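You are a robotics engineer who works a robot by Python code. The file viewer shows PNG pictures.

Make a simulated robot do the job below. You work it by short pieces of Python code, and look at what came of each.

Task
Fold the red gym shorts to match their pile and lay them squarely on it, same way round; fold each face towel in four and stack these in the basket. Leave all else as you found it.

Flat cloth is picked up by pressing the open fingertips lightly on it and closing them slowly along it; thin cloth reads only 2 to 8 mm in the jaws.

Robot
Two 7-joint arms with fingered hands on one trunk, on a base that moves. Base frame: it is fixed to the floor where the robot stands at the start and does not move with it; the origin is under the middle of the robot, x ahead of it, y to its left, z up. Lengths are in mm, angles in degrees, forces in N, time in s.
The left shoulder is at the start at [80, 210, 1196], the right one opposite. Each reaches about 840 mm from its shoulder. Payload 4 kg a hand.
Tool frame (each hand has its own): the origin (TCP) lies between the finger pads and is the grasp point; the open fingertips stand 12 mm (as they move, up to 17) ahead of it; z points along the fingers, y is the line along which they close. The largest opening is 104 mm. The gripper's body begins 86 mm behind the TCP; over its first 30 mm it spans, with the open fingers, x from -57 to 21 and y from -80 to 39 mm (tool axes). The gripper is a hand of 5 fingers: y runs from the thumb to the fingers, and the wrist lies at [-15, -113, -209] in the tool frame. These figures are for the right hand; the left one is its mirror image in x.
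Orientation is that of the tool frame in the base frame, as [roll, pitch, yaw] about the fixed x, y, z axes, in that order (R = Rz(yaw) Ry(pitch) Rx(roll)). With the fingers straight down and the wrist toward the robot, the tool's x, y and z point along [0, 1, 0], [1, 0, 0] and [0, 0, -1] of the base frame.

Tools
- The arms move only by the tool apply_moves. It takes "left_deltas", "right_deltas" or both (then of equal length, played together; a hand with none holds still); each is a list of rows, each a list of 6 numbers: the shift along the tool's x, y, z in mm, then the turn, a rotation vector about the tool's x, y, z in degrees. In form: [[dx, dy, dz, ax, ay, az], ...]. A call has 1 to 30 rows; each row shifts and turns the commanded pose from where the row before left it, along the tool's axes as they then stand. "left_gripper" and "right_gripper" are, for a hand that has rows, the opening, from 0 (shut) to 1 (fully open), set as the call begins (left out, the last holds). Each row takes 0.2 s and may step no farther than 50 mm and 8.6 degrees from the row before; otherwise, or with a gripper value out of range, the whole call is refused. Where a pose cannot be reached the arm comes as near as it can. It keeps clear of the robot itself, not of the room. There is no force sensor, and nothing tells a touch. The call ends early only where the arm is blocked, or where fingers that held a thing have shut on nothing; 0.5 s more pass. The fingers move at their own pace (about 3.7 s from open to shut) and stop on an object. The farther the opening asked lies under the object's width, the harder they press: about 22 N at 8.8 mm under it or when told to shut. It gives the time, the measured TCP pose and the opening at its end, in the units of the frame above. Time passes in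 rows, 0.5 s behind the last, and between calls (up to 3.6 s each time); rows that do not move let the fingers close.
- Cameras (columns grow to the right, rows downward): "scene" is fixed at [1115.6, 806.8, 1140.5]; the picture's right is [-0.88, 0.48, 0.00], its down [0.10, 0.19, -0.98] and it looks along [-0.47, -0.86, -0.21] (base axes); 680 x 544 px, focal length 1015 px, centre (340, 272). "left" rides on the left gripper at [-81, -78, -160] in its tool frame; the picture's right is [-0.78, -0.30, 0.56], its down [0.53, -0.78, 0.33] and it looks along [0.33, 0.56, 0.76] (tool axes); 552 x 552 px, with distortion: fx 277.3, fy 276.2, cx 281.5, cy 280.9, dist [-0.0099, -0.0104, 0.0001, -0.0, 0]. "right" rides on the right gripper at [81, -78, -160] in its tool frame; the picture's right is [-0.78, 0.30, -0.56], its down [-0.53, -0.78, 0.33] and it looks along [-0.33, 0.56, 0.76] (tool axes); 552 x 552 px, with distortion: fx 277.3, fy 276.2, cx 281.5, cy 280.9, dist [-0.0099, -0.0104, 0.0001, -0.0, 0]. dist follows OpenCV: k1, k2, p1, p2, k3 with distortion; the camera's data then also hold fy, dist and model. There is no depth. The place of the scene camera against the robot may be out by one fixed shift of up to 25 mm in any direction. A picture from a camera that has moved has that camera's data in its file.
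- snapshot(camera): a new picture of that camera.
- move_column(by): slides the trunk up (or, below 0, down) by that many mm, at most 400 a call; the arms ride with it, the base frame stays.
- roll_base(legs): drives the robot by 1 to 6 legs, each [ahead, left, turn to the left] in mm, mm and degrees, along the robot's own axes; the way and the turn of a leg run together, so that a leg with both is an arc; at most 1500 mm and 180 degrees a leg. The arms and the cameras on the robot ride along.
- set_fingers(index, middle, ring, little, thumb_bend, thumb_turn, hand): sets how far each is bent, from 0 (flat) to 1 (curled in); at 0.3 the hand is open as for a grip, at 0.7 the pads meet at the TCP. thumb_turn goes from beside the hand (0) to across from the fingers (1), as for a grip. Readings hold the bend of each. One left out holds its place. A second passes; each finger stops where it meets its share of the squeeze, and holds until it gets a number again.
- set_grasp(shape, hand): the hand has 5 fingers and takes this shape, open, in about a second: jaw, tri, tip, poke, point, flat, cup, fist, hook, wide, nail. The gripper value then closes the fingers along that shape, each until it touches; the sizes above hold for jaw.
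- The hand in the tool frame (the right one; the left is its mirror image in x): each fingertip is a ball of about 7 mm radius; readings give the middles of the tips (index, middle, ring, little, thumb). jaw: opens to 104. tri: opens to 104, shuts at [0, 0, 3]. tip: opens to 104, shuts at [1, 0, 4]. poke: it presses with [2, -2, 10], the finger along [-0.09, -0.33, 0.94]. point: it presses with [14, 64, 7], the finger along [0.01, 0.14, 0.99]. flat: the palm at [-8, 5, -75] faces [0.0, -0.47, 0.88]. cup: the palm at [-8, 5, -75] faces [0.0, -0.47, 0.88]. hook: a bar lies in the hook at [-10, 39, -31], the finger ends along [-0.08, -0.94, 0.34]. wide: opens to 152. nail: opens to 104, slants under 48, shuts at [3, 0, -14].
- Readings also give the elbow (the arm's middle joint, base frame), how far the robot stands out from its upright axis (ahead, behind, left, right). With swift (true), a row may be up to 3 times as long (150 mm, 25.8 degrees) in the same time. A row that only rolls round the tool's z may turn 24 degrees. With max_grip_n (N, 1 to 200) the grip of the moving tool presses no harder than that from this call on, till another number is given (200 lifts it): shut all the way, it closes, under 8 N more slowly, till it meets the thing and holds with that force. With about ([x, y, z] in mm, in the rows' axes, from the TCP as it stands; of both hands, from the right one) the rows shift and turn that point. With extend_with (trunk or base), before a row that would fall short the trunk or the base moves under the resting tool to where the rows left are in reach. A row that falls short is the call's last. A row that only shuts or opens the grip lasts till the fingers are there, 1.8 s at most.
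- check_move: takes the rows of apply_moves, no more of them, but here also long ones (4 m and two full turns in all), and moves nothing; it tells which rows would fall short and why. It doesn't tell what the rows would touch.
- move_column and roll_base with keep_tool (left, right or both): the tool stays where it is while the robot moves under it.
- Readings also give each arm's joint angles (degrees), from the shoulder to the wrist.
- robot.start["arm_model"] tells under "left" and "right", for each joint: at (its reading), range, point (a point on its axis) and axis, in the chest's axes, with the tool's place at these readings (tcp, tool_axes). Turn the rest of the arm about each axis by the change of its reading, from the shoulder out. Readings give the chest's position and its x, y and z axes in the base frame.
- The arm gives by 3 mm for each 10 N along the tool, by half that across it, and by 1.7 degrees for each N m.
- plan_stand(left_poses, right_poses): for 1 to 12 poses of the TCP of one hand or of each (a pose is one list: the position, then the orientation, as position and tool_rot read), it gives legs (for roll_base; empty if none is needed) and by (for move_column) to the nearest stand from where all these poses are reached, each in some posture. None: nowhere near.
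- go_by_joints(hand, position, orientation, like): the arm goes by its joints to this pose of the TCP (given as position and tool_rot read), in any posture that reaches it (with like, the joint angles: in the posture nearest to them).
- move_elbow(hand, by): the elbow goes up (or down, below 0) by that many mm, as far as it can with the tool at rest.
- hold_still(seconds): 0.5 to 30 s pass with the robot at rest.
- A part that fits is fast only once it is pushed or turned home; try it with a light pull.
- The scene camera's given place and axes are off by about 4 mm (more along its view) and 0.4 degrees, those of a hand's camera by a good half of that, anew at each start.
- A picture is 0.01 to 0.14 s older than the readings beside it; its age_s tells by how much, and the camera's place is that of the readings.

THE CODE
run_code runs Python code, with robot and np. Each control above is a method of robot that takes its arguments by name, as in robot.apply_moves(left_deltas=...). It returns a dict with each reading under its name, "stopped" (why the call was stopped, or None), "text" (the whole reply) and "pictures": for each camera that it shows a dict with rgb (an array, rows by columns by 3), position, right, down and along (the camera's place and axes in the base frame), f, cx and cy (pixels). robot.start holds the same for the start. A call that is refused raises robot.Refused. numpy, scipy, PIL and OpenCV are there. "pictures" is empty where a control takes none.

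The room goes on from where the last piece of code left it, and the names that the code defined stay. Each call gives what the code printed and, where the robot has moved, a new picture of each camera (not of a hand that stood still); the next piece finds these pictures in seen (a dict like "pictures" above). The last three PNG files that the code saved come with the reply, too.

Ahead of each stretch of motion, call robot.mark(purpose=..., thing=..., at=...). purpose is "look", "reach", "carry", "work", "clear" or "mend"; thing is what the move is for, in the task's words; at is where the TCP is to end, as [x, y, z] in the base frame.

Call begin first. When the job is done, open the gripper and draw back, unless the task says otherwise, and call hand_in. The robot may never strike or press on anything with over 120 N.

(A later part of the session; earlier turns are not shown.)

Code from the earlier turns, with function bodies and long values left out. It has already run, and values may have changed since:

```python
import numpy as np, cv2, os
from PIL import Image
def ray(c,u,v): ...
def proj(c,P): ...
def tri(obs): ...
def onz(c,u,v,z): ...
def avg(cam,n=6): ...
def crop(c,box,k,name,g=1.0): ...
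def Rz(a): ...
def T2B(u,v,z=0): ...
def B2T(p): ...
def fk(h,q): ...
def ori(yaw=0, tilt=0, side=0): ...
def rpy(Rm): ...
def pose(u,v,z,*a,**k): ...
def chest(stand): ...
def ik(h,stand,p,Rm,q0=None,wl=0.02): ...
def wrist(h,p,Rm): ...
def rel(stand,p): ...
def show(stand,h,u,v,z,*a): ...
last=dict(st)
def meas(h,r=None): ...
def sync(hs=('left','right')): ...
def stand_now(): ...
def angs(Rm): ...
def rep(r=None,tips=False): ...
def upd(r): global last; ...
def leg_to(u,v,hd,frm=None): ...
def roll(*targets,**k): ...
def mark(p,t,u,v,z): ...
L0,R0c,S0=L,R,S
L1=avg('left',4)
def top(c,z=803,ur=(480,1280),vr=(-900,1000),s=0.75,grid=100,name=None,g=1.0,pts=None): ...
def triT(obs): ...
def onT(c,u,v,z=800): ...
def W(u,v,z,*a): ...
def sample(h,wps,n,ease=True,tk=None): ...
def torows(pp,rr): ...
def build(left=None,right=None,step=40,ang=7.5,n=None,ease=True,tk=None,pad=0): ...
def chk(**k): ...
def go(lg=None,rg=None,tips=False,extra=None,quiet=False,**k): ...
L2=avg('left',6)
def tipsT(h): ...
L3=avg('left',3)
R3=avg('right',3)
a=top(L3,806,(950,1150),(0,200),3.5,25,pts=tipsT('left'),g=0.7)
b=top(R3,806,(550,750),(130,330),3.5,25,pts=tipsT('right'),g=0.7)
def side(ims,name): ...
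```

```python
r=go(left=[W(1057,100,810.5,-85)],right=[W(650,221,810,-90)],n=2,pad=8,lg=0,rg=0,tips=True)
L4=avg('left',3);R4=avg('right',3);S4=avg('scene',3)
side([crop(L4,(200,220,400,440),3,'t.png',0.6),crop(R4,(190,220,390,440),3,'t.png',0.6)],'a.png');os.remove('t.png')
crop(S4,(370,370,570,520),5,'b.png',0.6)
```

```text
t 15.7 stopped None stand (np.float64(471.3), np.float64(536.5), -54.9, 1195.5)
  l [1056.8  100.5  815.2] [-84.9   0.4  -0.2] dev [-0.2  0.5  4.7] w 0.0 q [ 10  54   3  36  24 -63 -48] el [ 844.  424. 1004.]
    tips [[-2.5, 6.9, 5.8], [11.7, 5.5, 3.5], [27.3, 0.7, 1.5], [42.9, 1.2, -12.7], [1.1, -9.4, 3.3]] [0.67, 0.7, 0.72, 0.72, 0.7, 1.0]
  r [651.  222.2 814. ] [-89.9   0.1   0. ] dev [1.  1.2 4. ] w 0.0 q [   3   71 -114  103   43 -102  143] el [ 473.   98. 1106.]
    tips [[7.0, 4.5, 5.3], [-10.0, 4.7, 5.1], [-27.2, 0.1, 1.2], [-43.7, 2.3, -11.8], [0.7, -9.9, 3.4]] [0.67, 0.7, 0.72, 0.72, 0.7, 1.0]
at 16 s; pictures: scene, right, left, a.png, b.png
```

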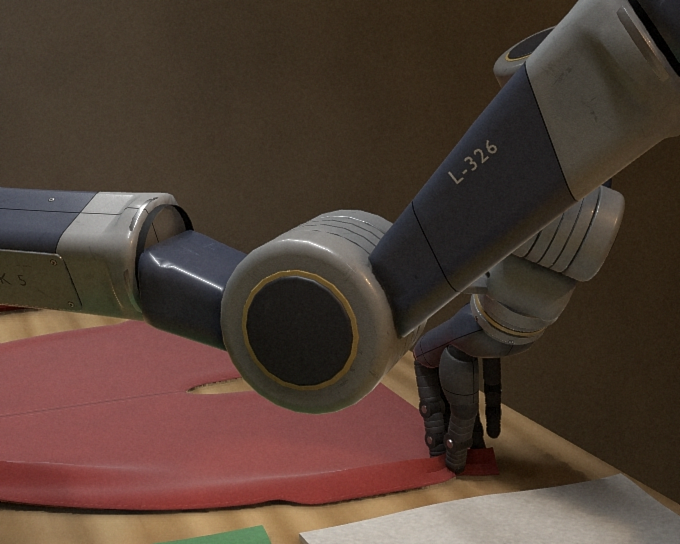

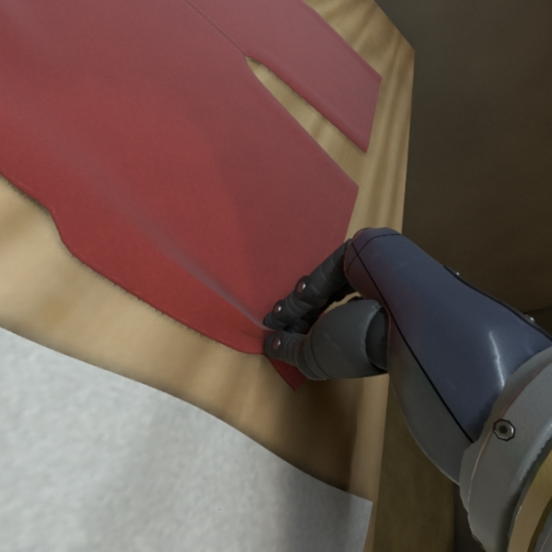

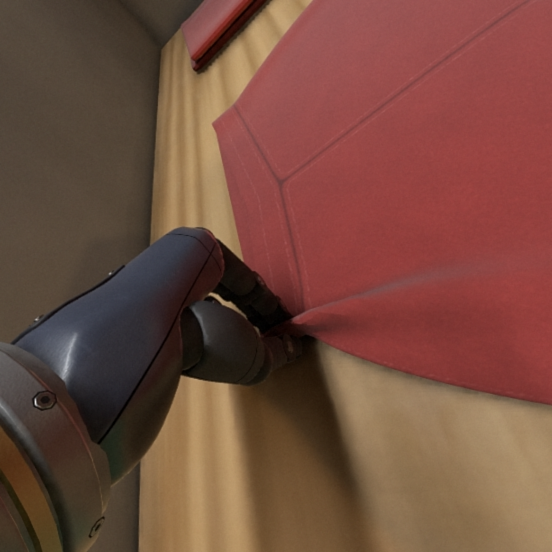

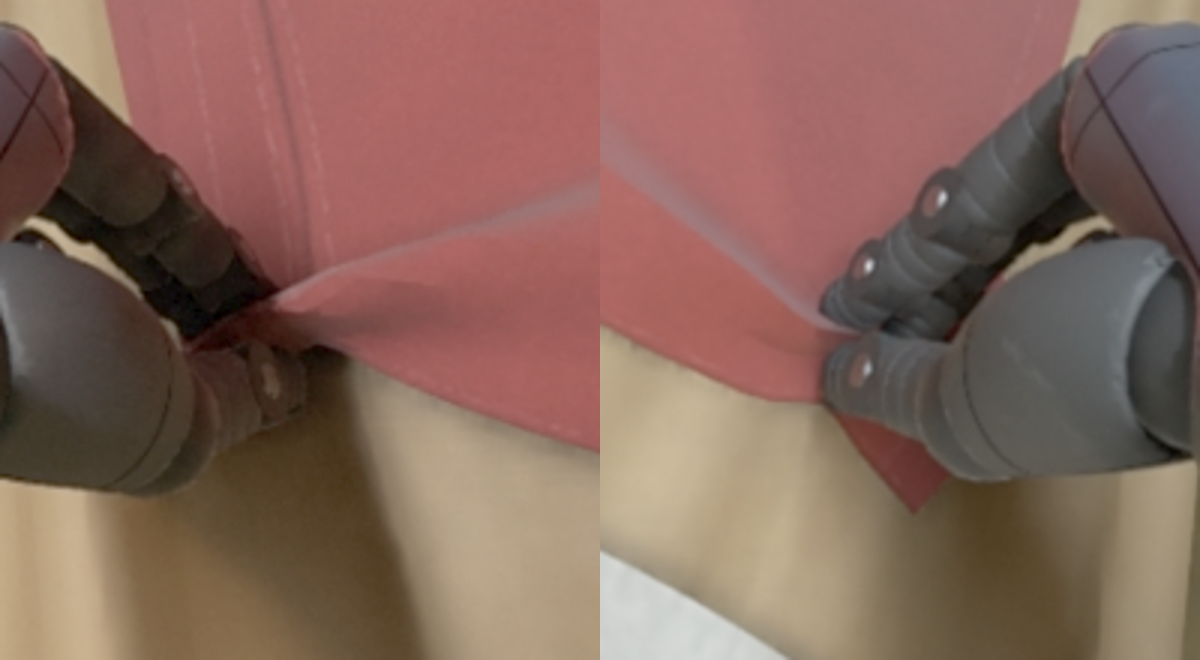

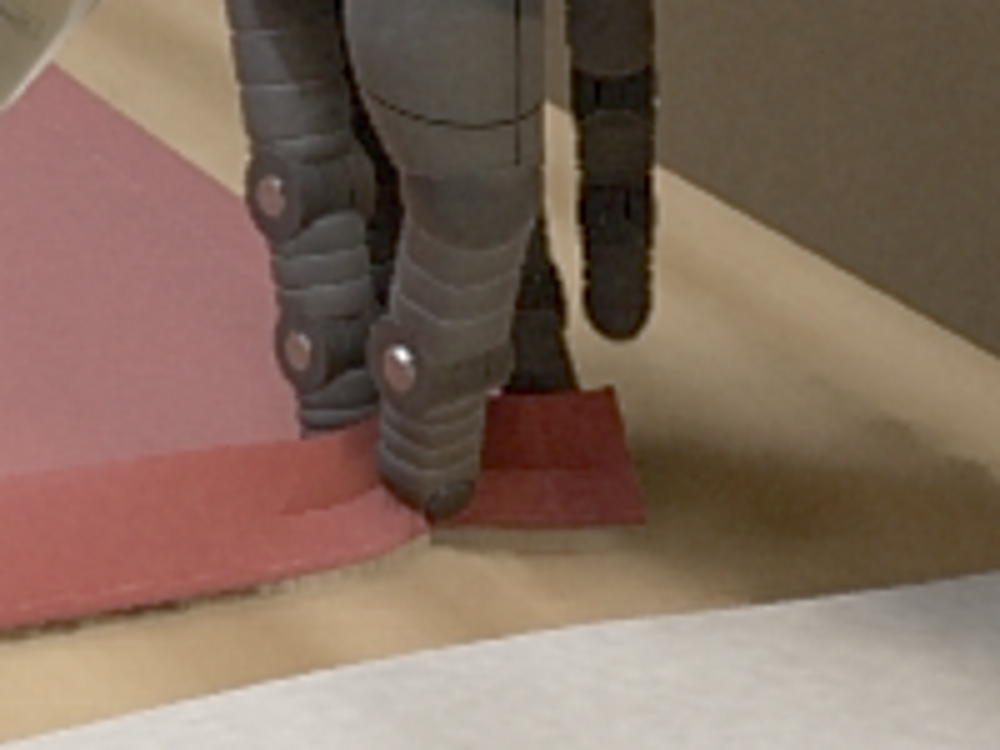

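```python
print('waist c',onT(L4,280,181,804),'crotch',onT(R4,246,56,804), 'was',onT(R3,246,67,804))
mark('work','red gym shorts',1057,-250,825)
chk(left=[W(1057,92,850,-85),W(1057,55,915,-85,-5)],right=[W(650,210,865,-90),W(650,150,975,-90,-5)])
r=go(left=[W(1057,92,850,-85),W(1057,55,915,-85,-5)],right=[W(650,210,865,-90),W(650,150,975,-90,-5)],tk=[0,.35,1],step=25,tips=True)
```

```text
waist c [1027.9  -51.2  804. ] crotch [795.4 -51.  804. ] was [793.8 -69.2 804. ]
6 rows: every row is in reach
left fingertips at the last pose, as now bent (base frame): [[1057.0, -42.0, 910.0], [1070.0, -41.0, 911.0], [1086.0, -35.0, 914.0], [1102.0, -37.0, 927.0], [1060.0, -25.0, 912.0]]
right fingertips at the last pose, as now bent (base frame): [[668.0, 91.0, 971.0], [651.0, 91.0, 970.0], [635.0, 98.0, 975.0], [619.0, 96.0, 988.0], [662.0, 104.0, 973.0]]
t 18.9 stopped None stand (np.float64(471.3), np.float64(536.5), -54.9, 1195.9)
  l [1058.    57.   915.5] [-84.9  -4.6  -0.2] dev [1.  2.  0.5] w 0.0 q [  6  72   0  23  20 -70 -39] el [ 867.  380. 1087.]
    tips [[-4.4, 8.3, 4.8], [9.8, 5.6, 4.4], [27.3, 0.7, 1.5], [42.9, 1.2, -12.7], [-0.1, -9.5, 3.5]] [0.67, 0.7, 0.72, 0.72, 0.7, 1.0]
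  r [651.2 151.8 975.7] [-89.9  -4.7  -0.3] dev [1.2 1.8 0.7] w 0.0 q [ 18 100 -98 110  71 -99 126] el [ 407.   64. 1253.]
    tips [[7.0, 4.5, 5.3], [-9.8, 4.6, 4.0], [-27.2, 0.1, 1.2], [-43.7, 2.3, -11.8], [0.7, -9.9, 3.4]] [0.67, 0.7, 0.72, 0.72, 0.7, 1.0]
at 19 s; pictures: scene, right, left
```

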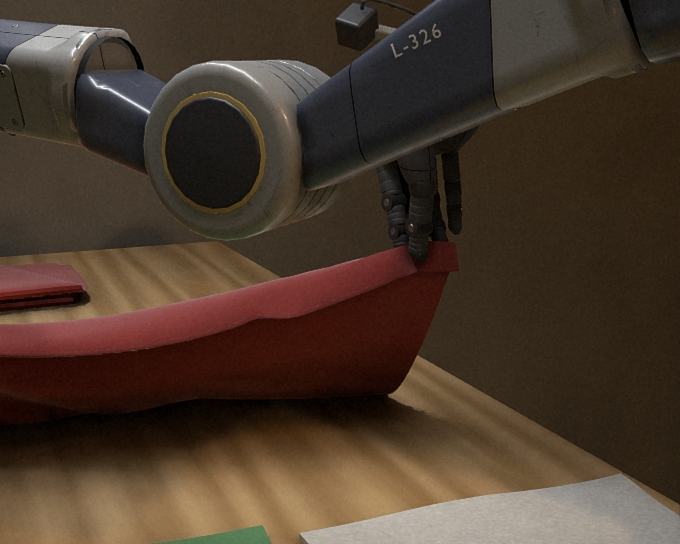

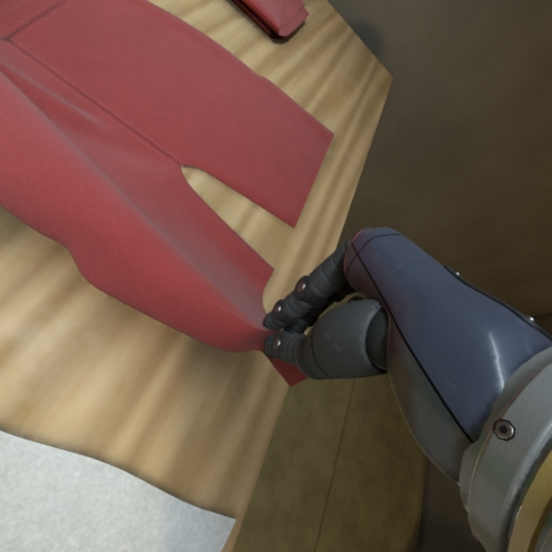

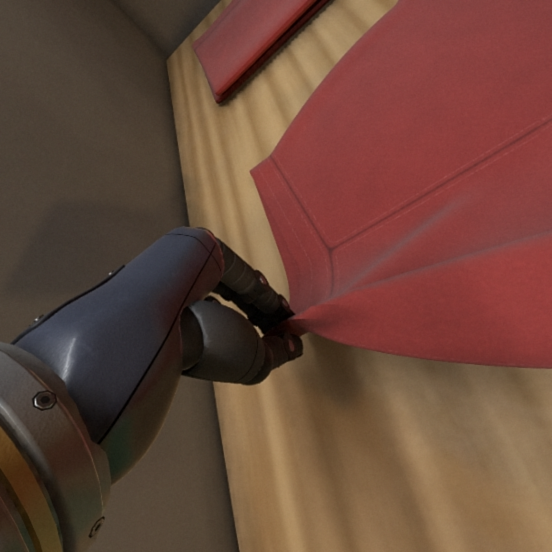

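```python
L5=avg('left',3);R5=avg('right',3)
a=top(L5,803,(550,1200),(-450,150),1.2,50);b=top(R5,803,(550,1200),(-450,150),1.2,50)
side([a,b],'a.png')
print('waist c',onT(L5,331,248,803),'waistR',onT(L5,251,171,808),'crotch',onT(R5,184,165,803),'hem out',onT(R5,333,133,803),'hem in',onT(R5,294,227,803),'L hem in',onT(R5,273,270,803))
```

```text
waist c [1027.8  -50.5  803. ] waistR [1091.1 -239.9  808. ] crotch [794.8 -55.3 803. ] hem out [ 617.3 -378.1  803. ] hem in [608.8 -92.1 803. ] L hem in [610.8   1.9 803. ]
at 19 s; pictures: a.png
```

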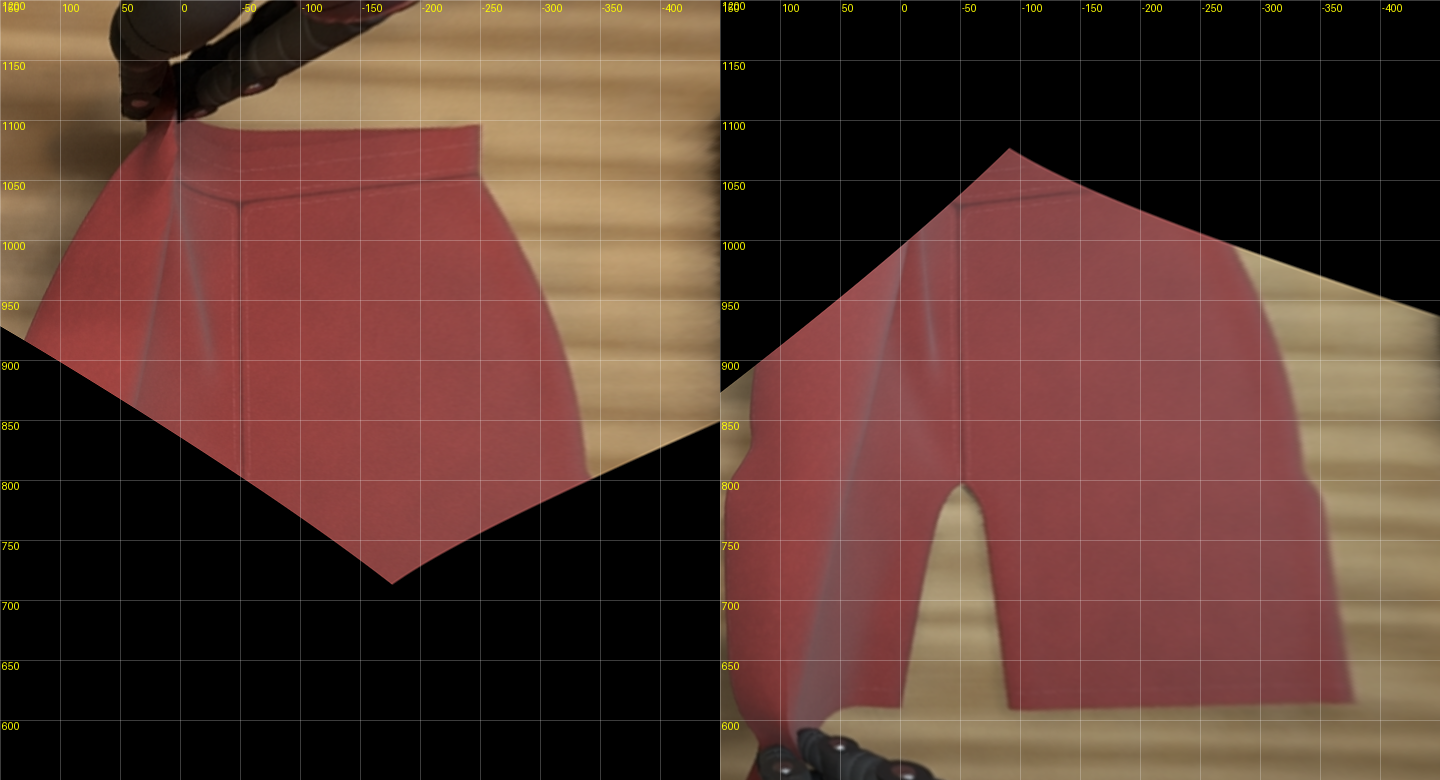

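```python
s=stand_now()
r=roll((s[0],s[1]-155,s[2]))
s=stand_now()
r=roll((s[0],148,s[2]),keep_tool='left')
```

```text
t 21.1 stopped None stand (np.float64(463.6), np.float64(382.4), -54.7, 1195.9)
  l [1059.5  -96.9  915.7] [-84.8  -4.9  -0.1] dev [0. 0. 0.] w 0.0 q [  6  73   0  23  20 -70 -39] el [ 868.  226. 1088.]
  r [652.2  -2.8 975.7] [-89.8  -4.9  -0.1] dev [0. 0. 0.] w 0.0 q [ 18 100 -98 110  71 -99 126] el [ 408.  -92. 1253.]
t 26.7 stopped None stand (np.float64(467.8), np.float64(148.5), -54.8, 1195.9)
  l [1061.1  -93.4  916. ] [-84.6  -4.9  -0.2] dev [0. 0. 0.] w 0.0 q [  24   42    4   80   25 -102  -48] el [844. 108. 960.]
  r [ 655.2 -234.5  975.9] [-89.6  -4.9  -0.1] dev [0. 0. 0.] w 0.0 q [ 18 100 -98 110  71 -98 126] el [ 410. -326. 1253.]
at 27 s; pictures: scene, right, left
```

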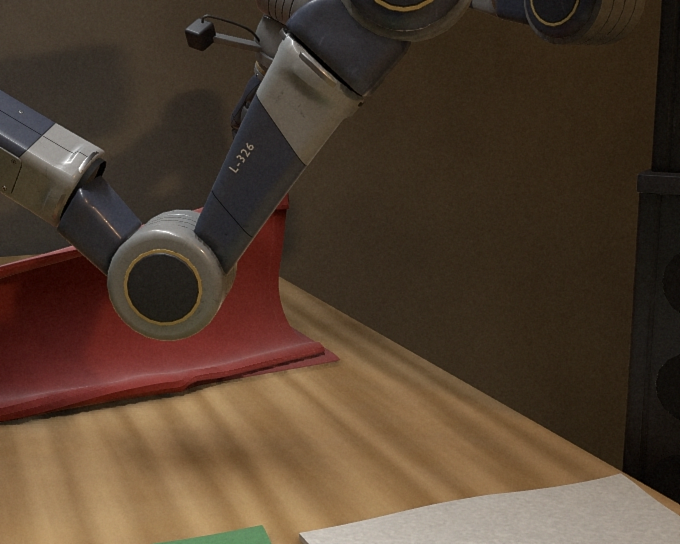

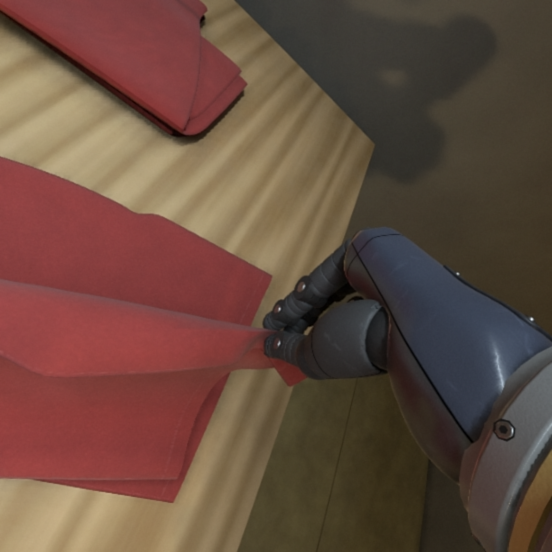

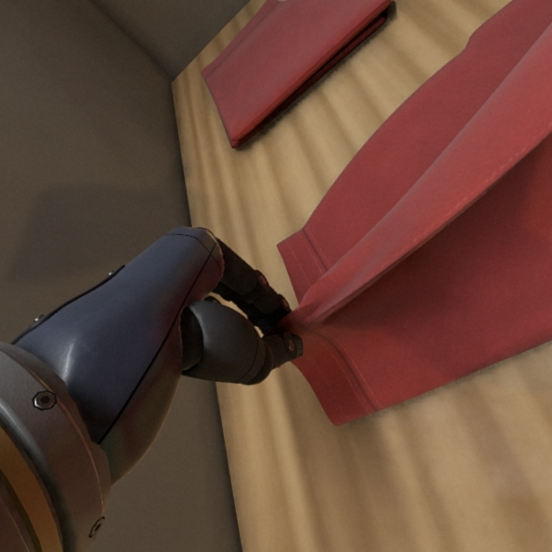

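```python
L6=avg('left',4);R6=avg('right',4);S6=avg('scene',2)
a=top(L6,803,(550,1200),(-450,150),1.2,50);b=top(R6,803,(550,1200),(-450,150),1.2,50)
side([a,b],'a.png')
print('waistR',onT(L6,277,245,803),onT(L6,303,229,803),'hem out',onT(R6,272,276,803),'hem in',onT(R6,173,502,803),onT(R6,180,480,808))
o,d=ray(S6,624,470);print([B2T(o+d*t) for t in (800,900,1000,1100)])
chk(left=[W(1058,-160,875,-85,-18),W(1057,-203,826,-85,-30)],right=[W(655,-290,900,-90,-20),W(655,-326,826,-90,-35)])
```

```text
waistR [1095.  -245.7  803. ] [1054.1 -245.3  803. ] hem out [ 613.8 -374.1  803. ] hem in [608.  -89.3 803. ] [ 612.9 -109.4  808. ]
[array([563.2, 336.2, 836.1]), array([503.4, 265.6, 798. ]), array([443.7, 195. , 760. ]), array([384. , 124.4, 721.9])]
6 rows: every row is in reach
left fingertips at the last pose, as now bent (base frame): [[1032.0, -300.0, 818.0], [1046.0, -298.0, 820.0], [1063.0, -295.0, 825.0], [1079.0, -302.0, 836.0], [1036.0, -285.0, 827.0]]
right fingertips at the last pose, as now bent (base frame): [[631.0, -383.0, 820.0], [614.0, -382.0, 819.0], [597.0, -379.0, 825.0], [581.0, -386.0, 835.0], [625.0, -372.0, 828.0]]
at 27 s; pictures: scene, a.png
```

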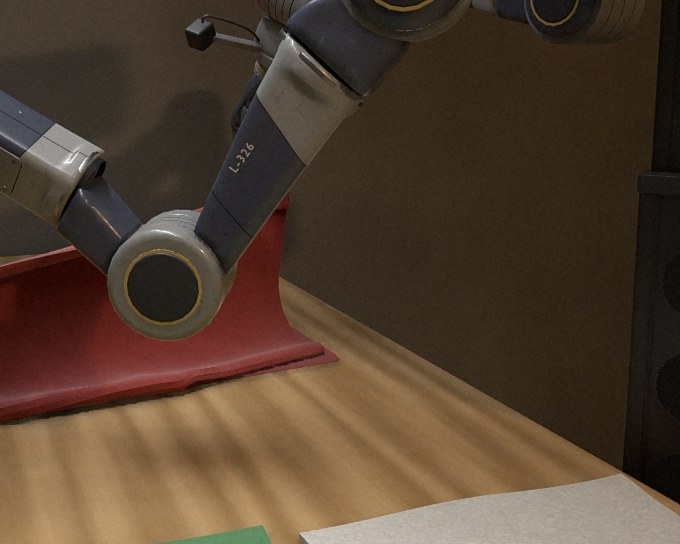

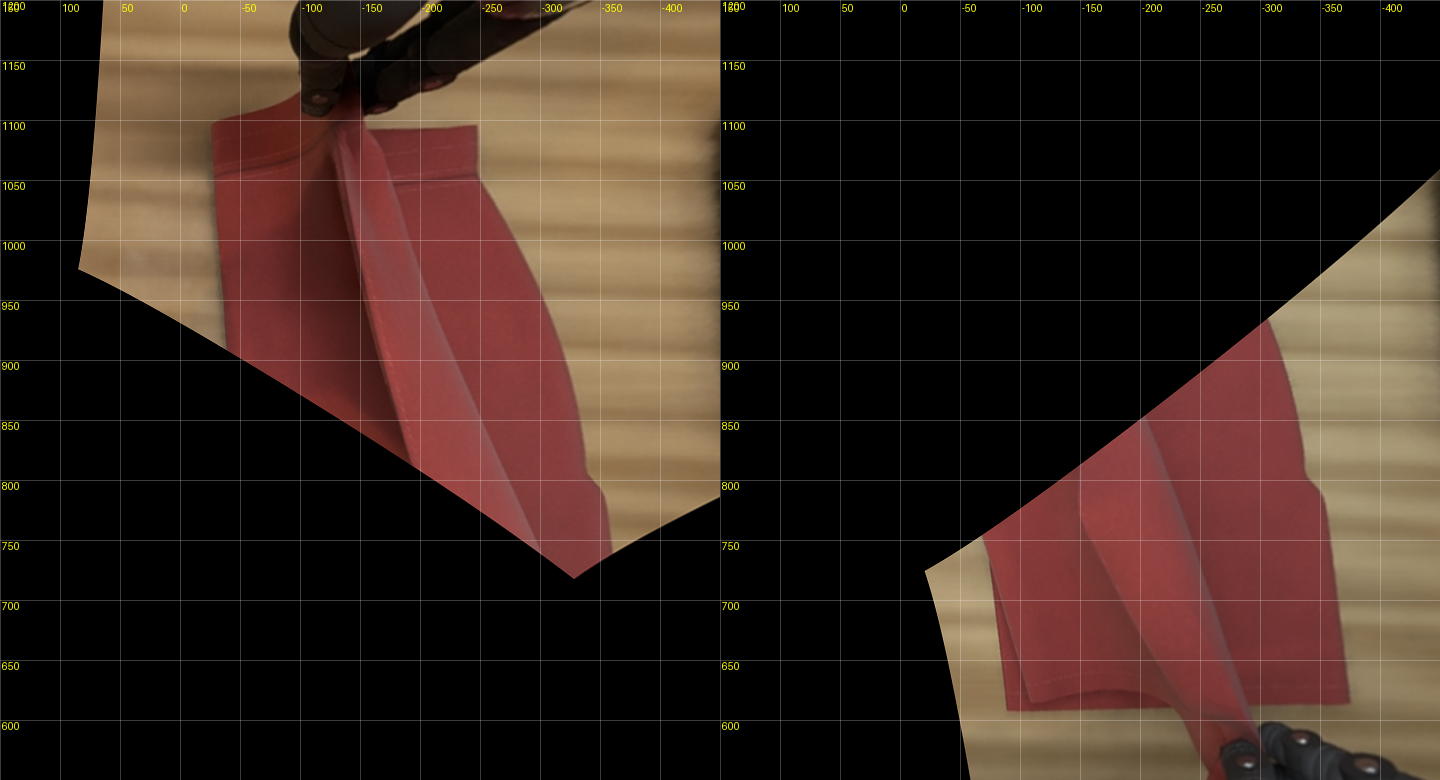

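```python
r=go(left=[W(1058,-160,875,-85,-18),W(1057,-201,828,-85,-30)],right=[W(654,-285,900,-90,-20),W(654,-322,828,-90,-35)],tk=[0,.55,1],step=22,ang=5)
L7=avg('left',3);R7=avg('right',3)
a=top(L7,806,(550,1200),(-450,150),1.2,50);b=top(R7,806,(550,1200),(-450,150),1.2,50)
side([a,b],'a.png')
```

```text
t 29.7 stopped None stand (np.float64(467.8), np.float64(148.6), -54.8, 1197.9)
  l [1057.4 -202.1  828. ] [-84.9 -29.9   0.1] dev [ 0.4 -1.1  0. ] w 0.0 q [ 10  64  -7  25  10 -84 -37] el [ 871.   20. 1051.]
  r [ 653.7 -321.9  827.6] [-89.9 -35.    0.1] dev [-0.3  0.1 -0.4] w 0.0 q [  30   78 -102   76   79  -75   84] el [ 345. -333. 1139.]
at 30 s; pictures: scene, right, left, a.png
```

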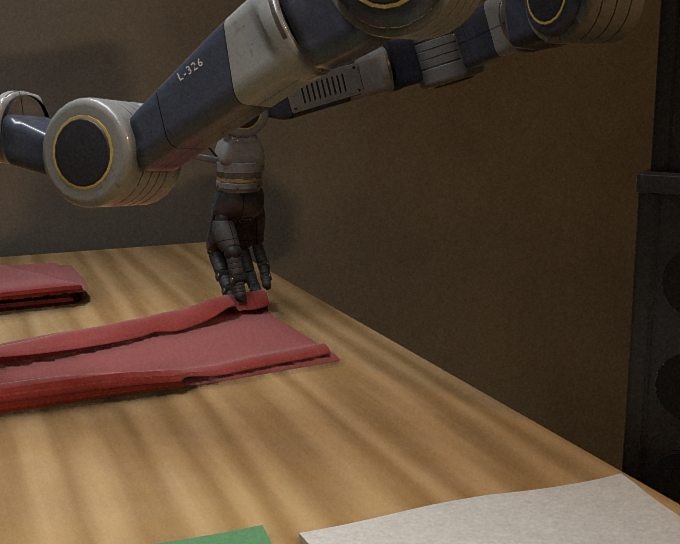

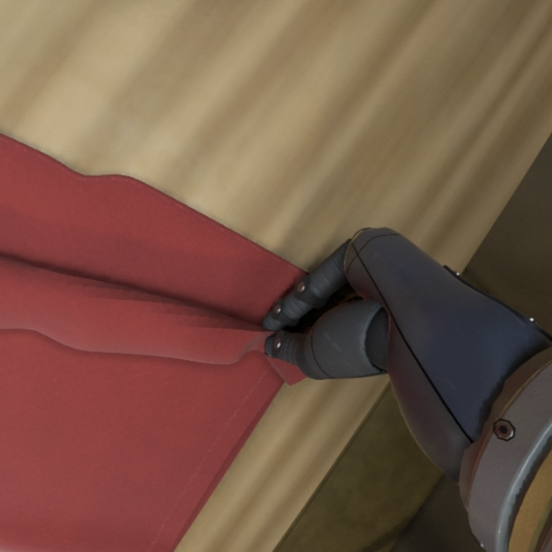

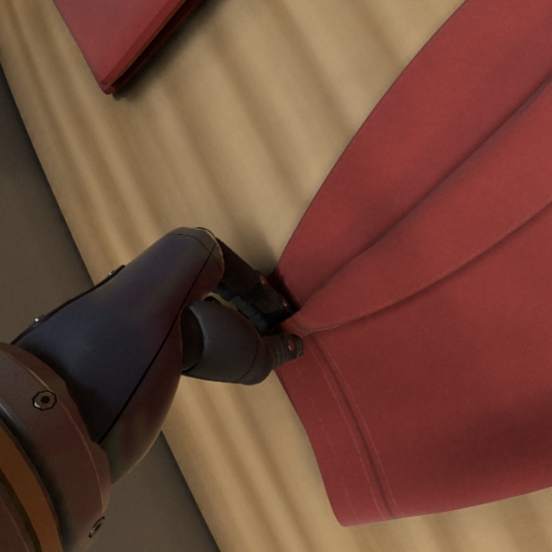

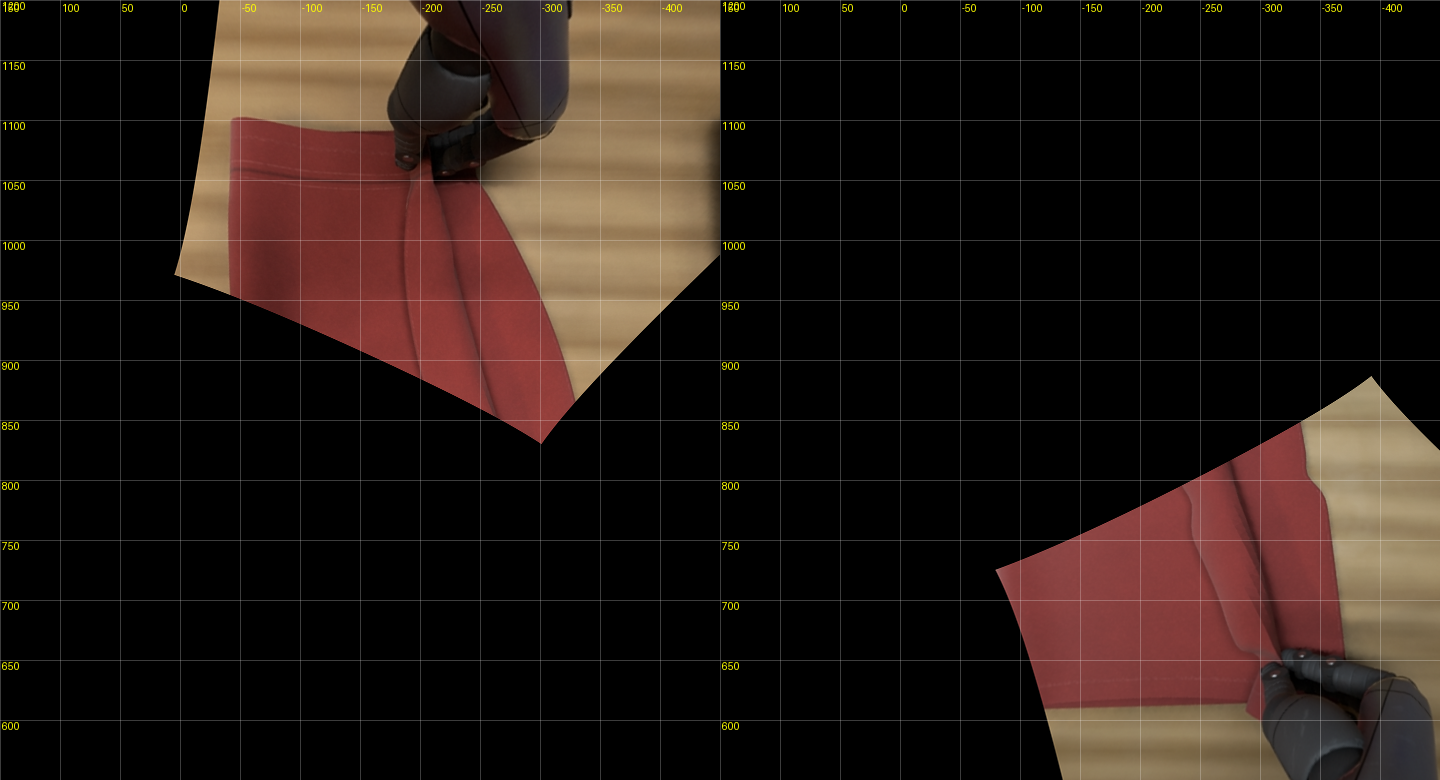

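```python
r=go(left=[W(1057,-205,828,-85,-30)],right=[W(653,-324,828,-90,-35)],n=1,quiet=True)
mark('clear','red gym shorts',1030,-190,930)
r=go(left=[W(1057,-205,838,-85,-30)],right=[W(653,-324,840,-90,-35)],n=6,lg=0.5,rg=0.5,quiet=True)
r=go(left=[W(1055,-205,875,-85,-22),W(1020,-170,930,-75,-5)],right=[W(653,-328,880,-90,-27),W(660,-320,930,-75,-5)],step=30)
L8=avg('left',3);R8=avg('right',3)
a=top(L8,806,(550,1200),(-450,150),1.2,50);b=top(R8,806,(550,1200),(-450,150),1.2,50)
side([a,b],'a.png')
```

```text
t 35.0 stopped None stand (np.float64(467.8), np.float64(148.6), -54.8, 1195.0)
  l [1020.1 -171.2  930.4] [-75.   -5.2   0. ] dev [ 0.1 -1.2  0.4] w 51.8 q [ 13  44   2  81  17 -97 -29] el [826.  76. 964.]
  r [ 659.8 -319.7  929.8] [-75.   -5.2   0.3] dev [-0.2  0.3 -0.2] w 52.1 q [  30   95 -104  103   59  -79  100] el [ 348. -337. 1227.]
at 35 s; pictures: scene, right, left, a.png
```

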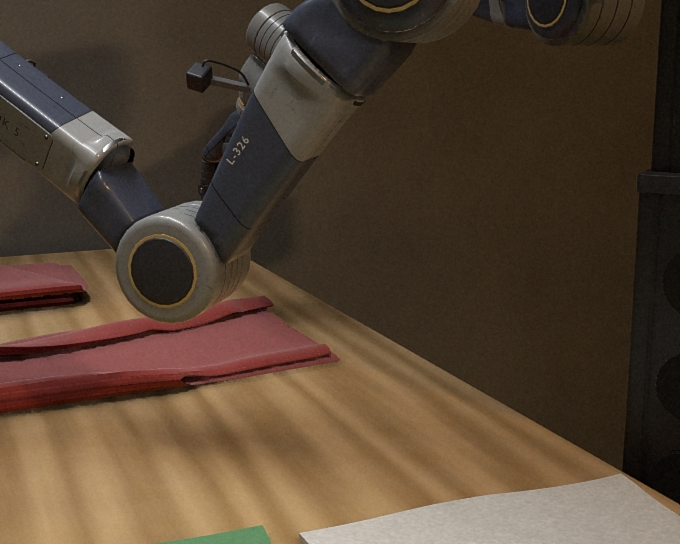

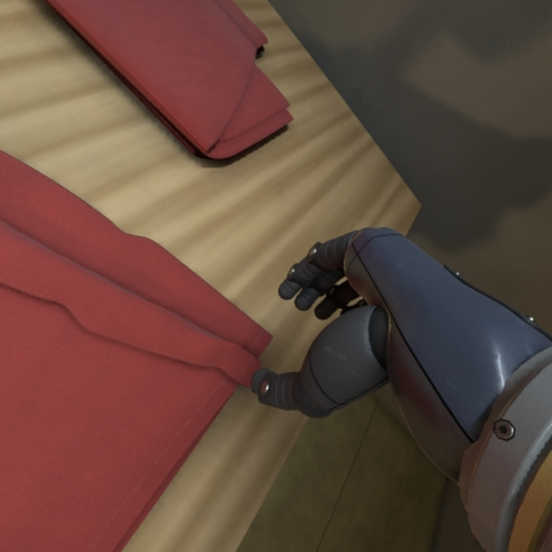

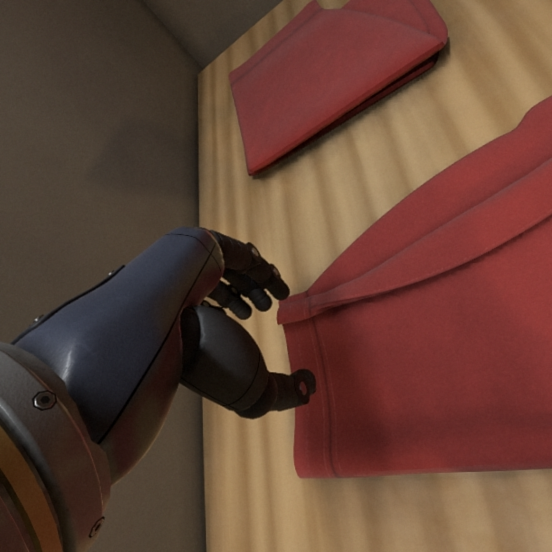

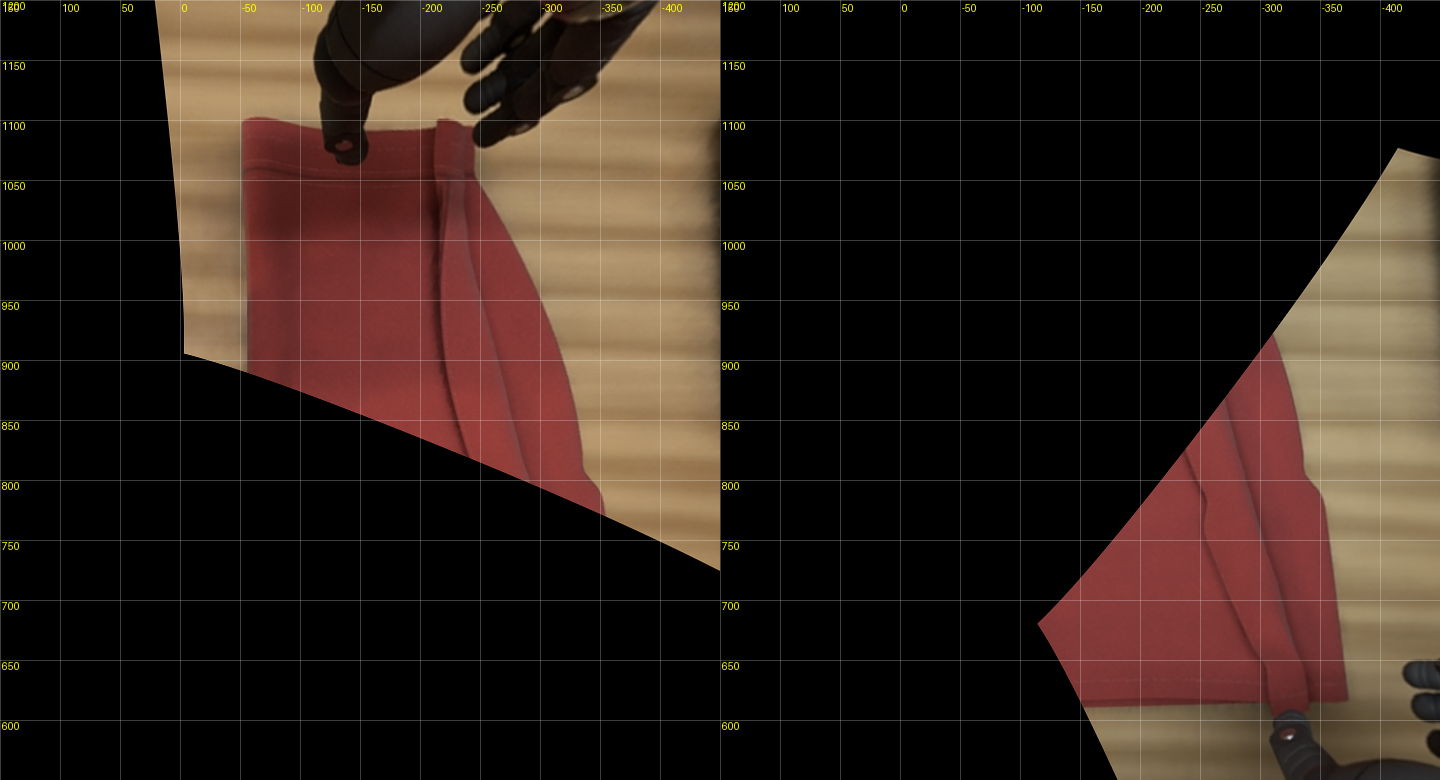

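```python
S8=avg('scene',4)
crop(S8,(0,270,350,430),4,'a.png',0.7)
side([crop(L8,(260,120,552,360),3,'t.png',0.7)],'b.png');side([crop(R8,(0,190,300,430),3,'t.png',0.7)],'c.png');os.remove('t.png')
```

```text
at 35 s; pictures: a.png, b.png, c.png
```

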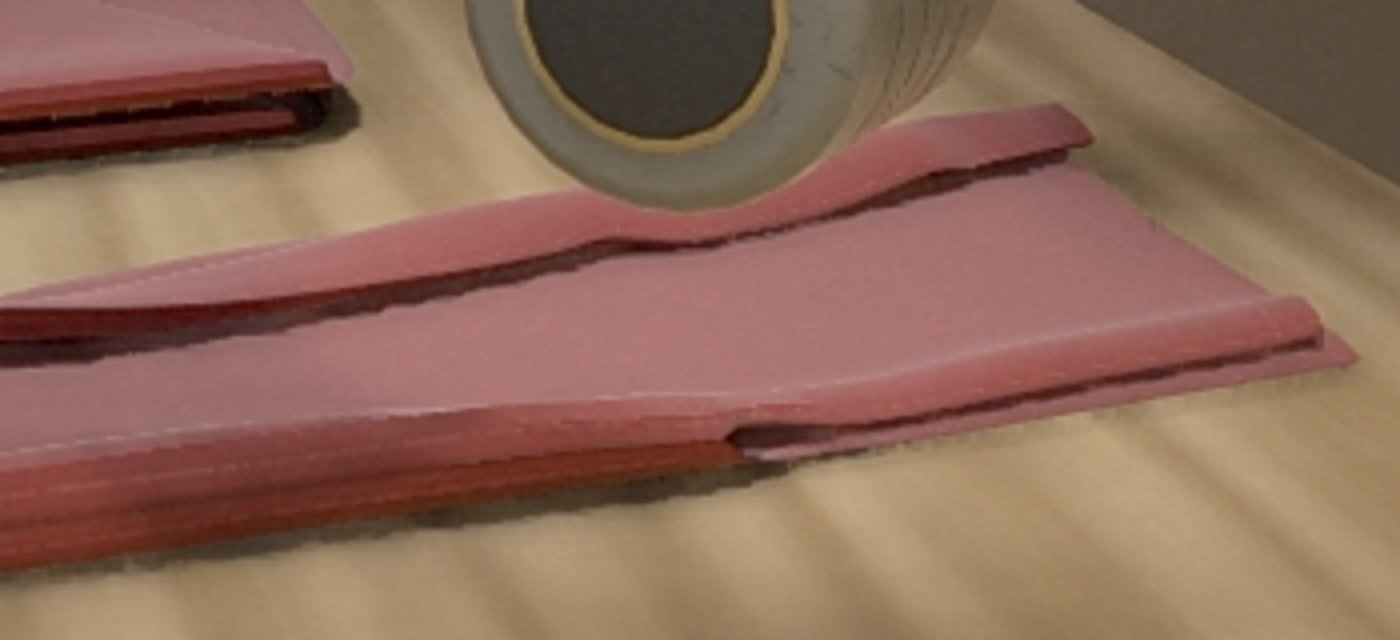

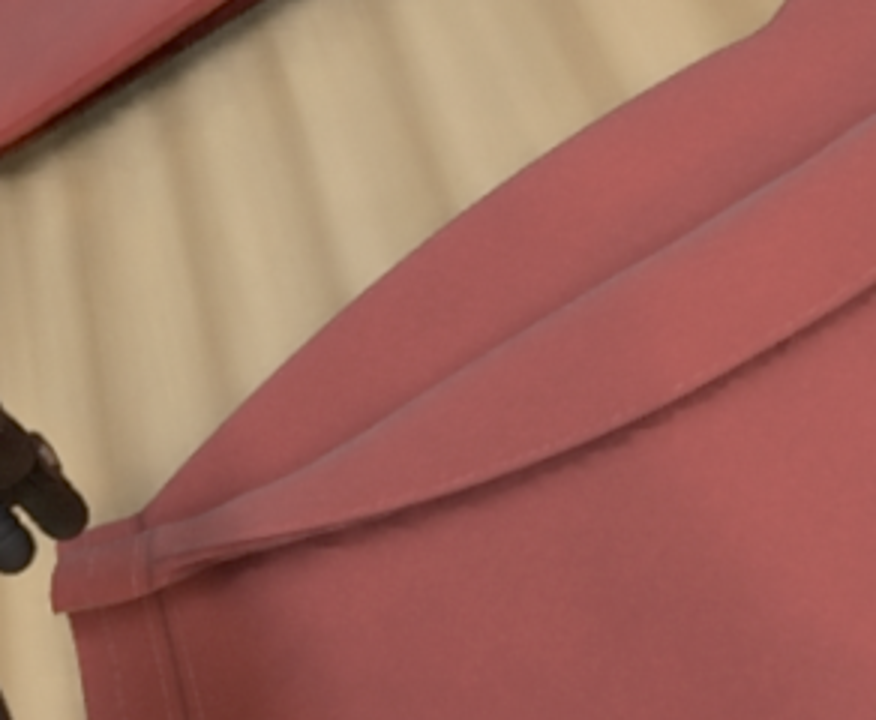

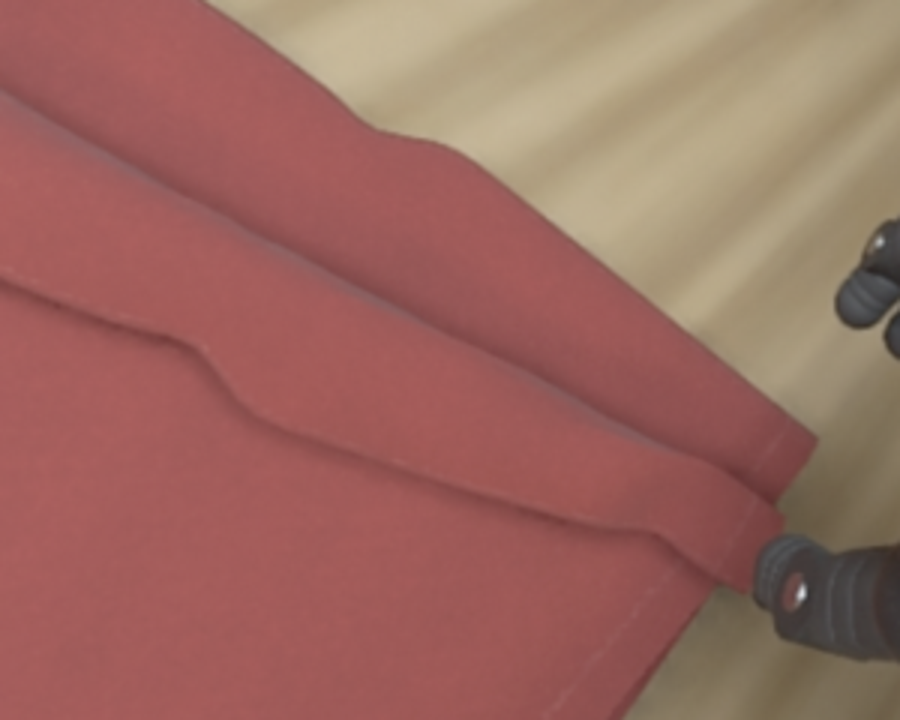

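```python
mark('mend','red gym shorts',930,-292,819)
lw=[W(950,-150,870,-92,-3),W(925,-152,820,-95,-3)];rw=[W(730,-215,880,-68,-3),W(735,-195,820,-68,-3)]
chk(left=lw+[W(930,-292,820,-95,-3)],right=rw+[W(745,-345,820,-68,-3)])
r=go(left=lw,right=rw,step=30,tk=[0,.65,1])
r=go(left=[W(932,-292,820,-95,-3)],right=[W(747,-347,820,-68,-3)],step=20)
```

```text
13 rows: every row is in reach
left fingertips at the last pose, as now bent (base frame): [[890.0, -404.0, 814.0], [906.0, -407.0, 814.0], [923.0, -411.0, 818.0], [937.0, -416.0, 830.0], [907.0, -339.0, 819.0]]
right fingertips at the last pose, as now bent (base frame): [[727.0, -438.0, 814.0], [711.0, -443.0, 814.0], [695.0, -448.0, 818.0], [682.0, -456.0, 830.0], [702.0, -375.0, 819.0]]
t 37.9 stopped None stand (np.float64(467.8), np.float64(148.6), -54.8, 1196.1)
  l [ 926.  -152.7  820.2] [-95.   -3.1   0.2] dev [ 1.  -0.7  0.2] w 51.8 q [ 11  22  -1  89  26 -88 -47] el [752. 139. 910.]
  r [ 734.5 -194.3  820.1] [-68.   -3.2  -0.1] dev [-0.5  0.7  0.1] w 52.1 q [   3   80 -115   94   45  -80  118] el [ 484. -299. 1153.]
t 41.1 stopped None stand (np.float64(467.8), np.float64(148.6), -54.8, 1195.7)
  l [ 931.9 -292.7  819.9] [-95.   -3.1   0.2] dev [-0.1 -0.7 -0.1] w 51.8 q [  1  42  -4  59  23 -74 -39] el [795.  54. 960.]
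  r [ 746.6 -346.7  819.6] [-68.   -3.2  -0.1] dev [-0.4  0.3 -0.4] w 52.1 q [  14   83 -115   77   50  -62   96] el [ 431. -324. 1168.]
at 41 s; pictures: scene, right, left
```

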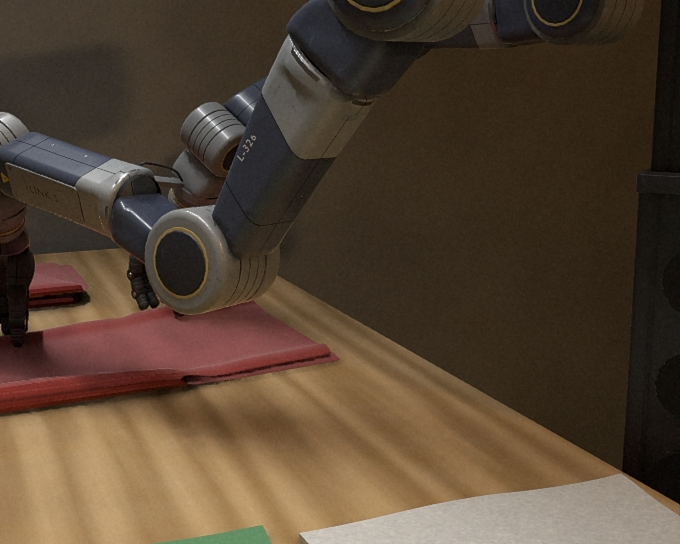

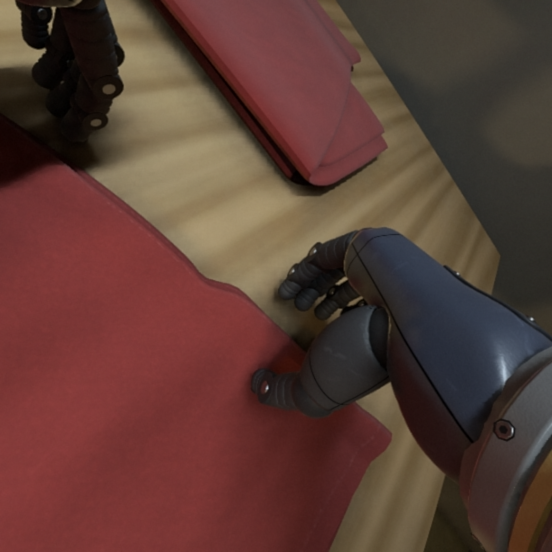

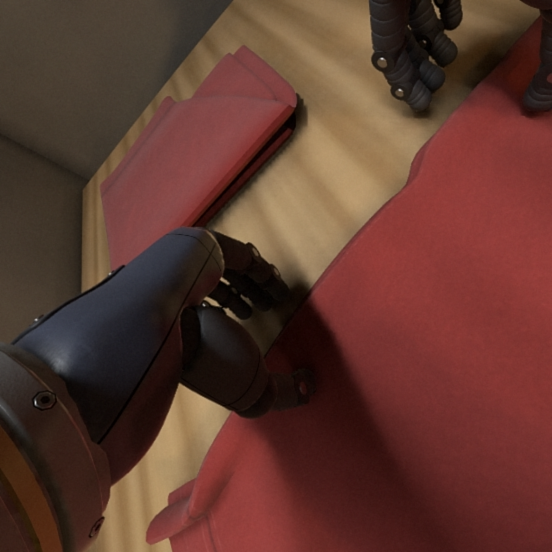

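```python
L9=avg('left',3);R9=avg('right',3)
mark('clear','red gym shorts',880,-150,960)
r=go(left=[W(930,-285,870,-92,-3),W(900,-130,965,-55)],right=[W(745,-345,870,-66,-3),W(720,-350,965,-30)],step=35,tk=[0,.3,1])
L10=avg('left',4);R10=avg('right',4)
a=top(L10,806,(550,1200),(-750,50),1.2,50,'a.png');b=top(R10,806,(550,1200),(-750,50),1.2,50,'b.png')
```

```text
t 43.8 stopped None stand (np.float64(467.8), np.float64(148.6), -54.8, 1195.8)
  l [ 899.6 -130.7  964.5] [-54.7   0.2   0. ] dev [-0.4 -0.7 -0.5] w 51.8 q [   1   27   -2  116    0 -106    1] el [754. 107. 920.]
  r [ 719.5 -349.5  964.5] [-30.   -0.    0.3] dev [-0.5  0.5 -0.5] w 52.1 q [  35  101 -105   94   74  -45   46] el [ 324. -332. 1258.]
at 44 s; pictures: scene, right, left, a.png, b.png
```

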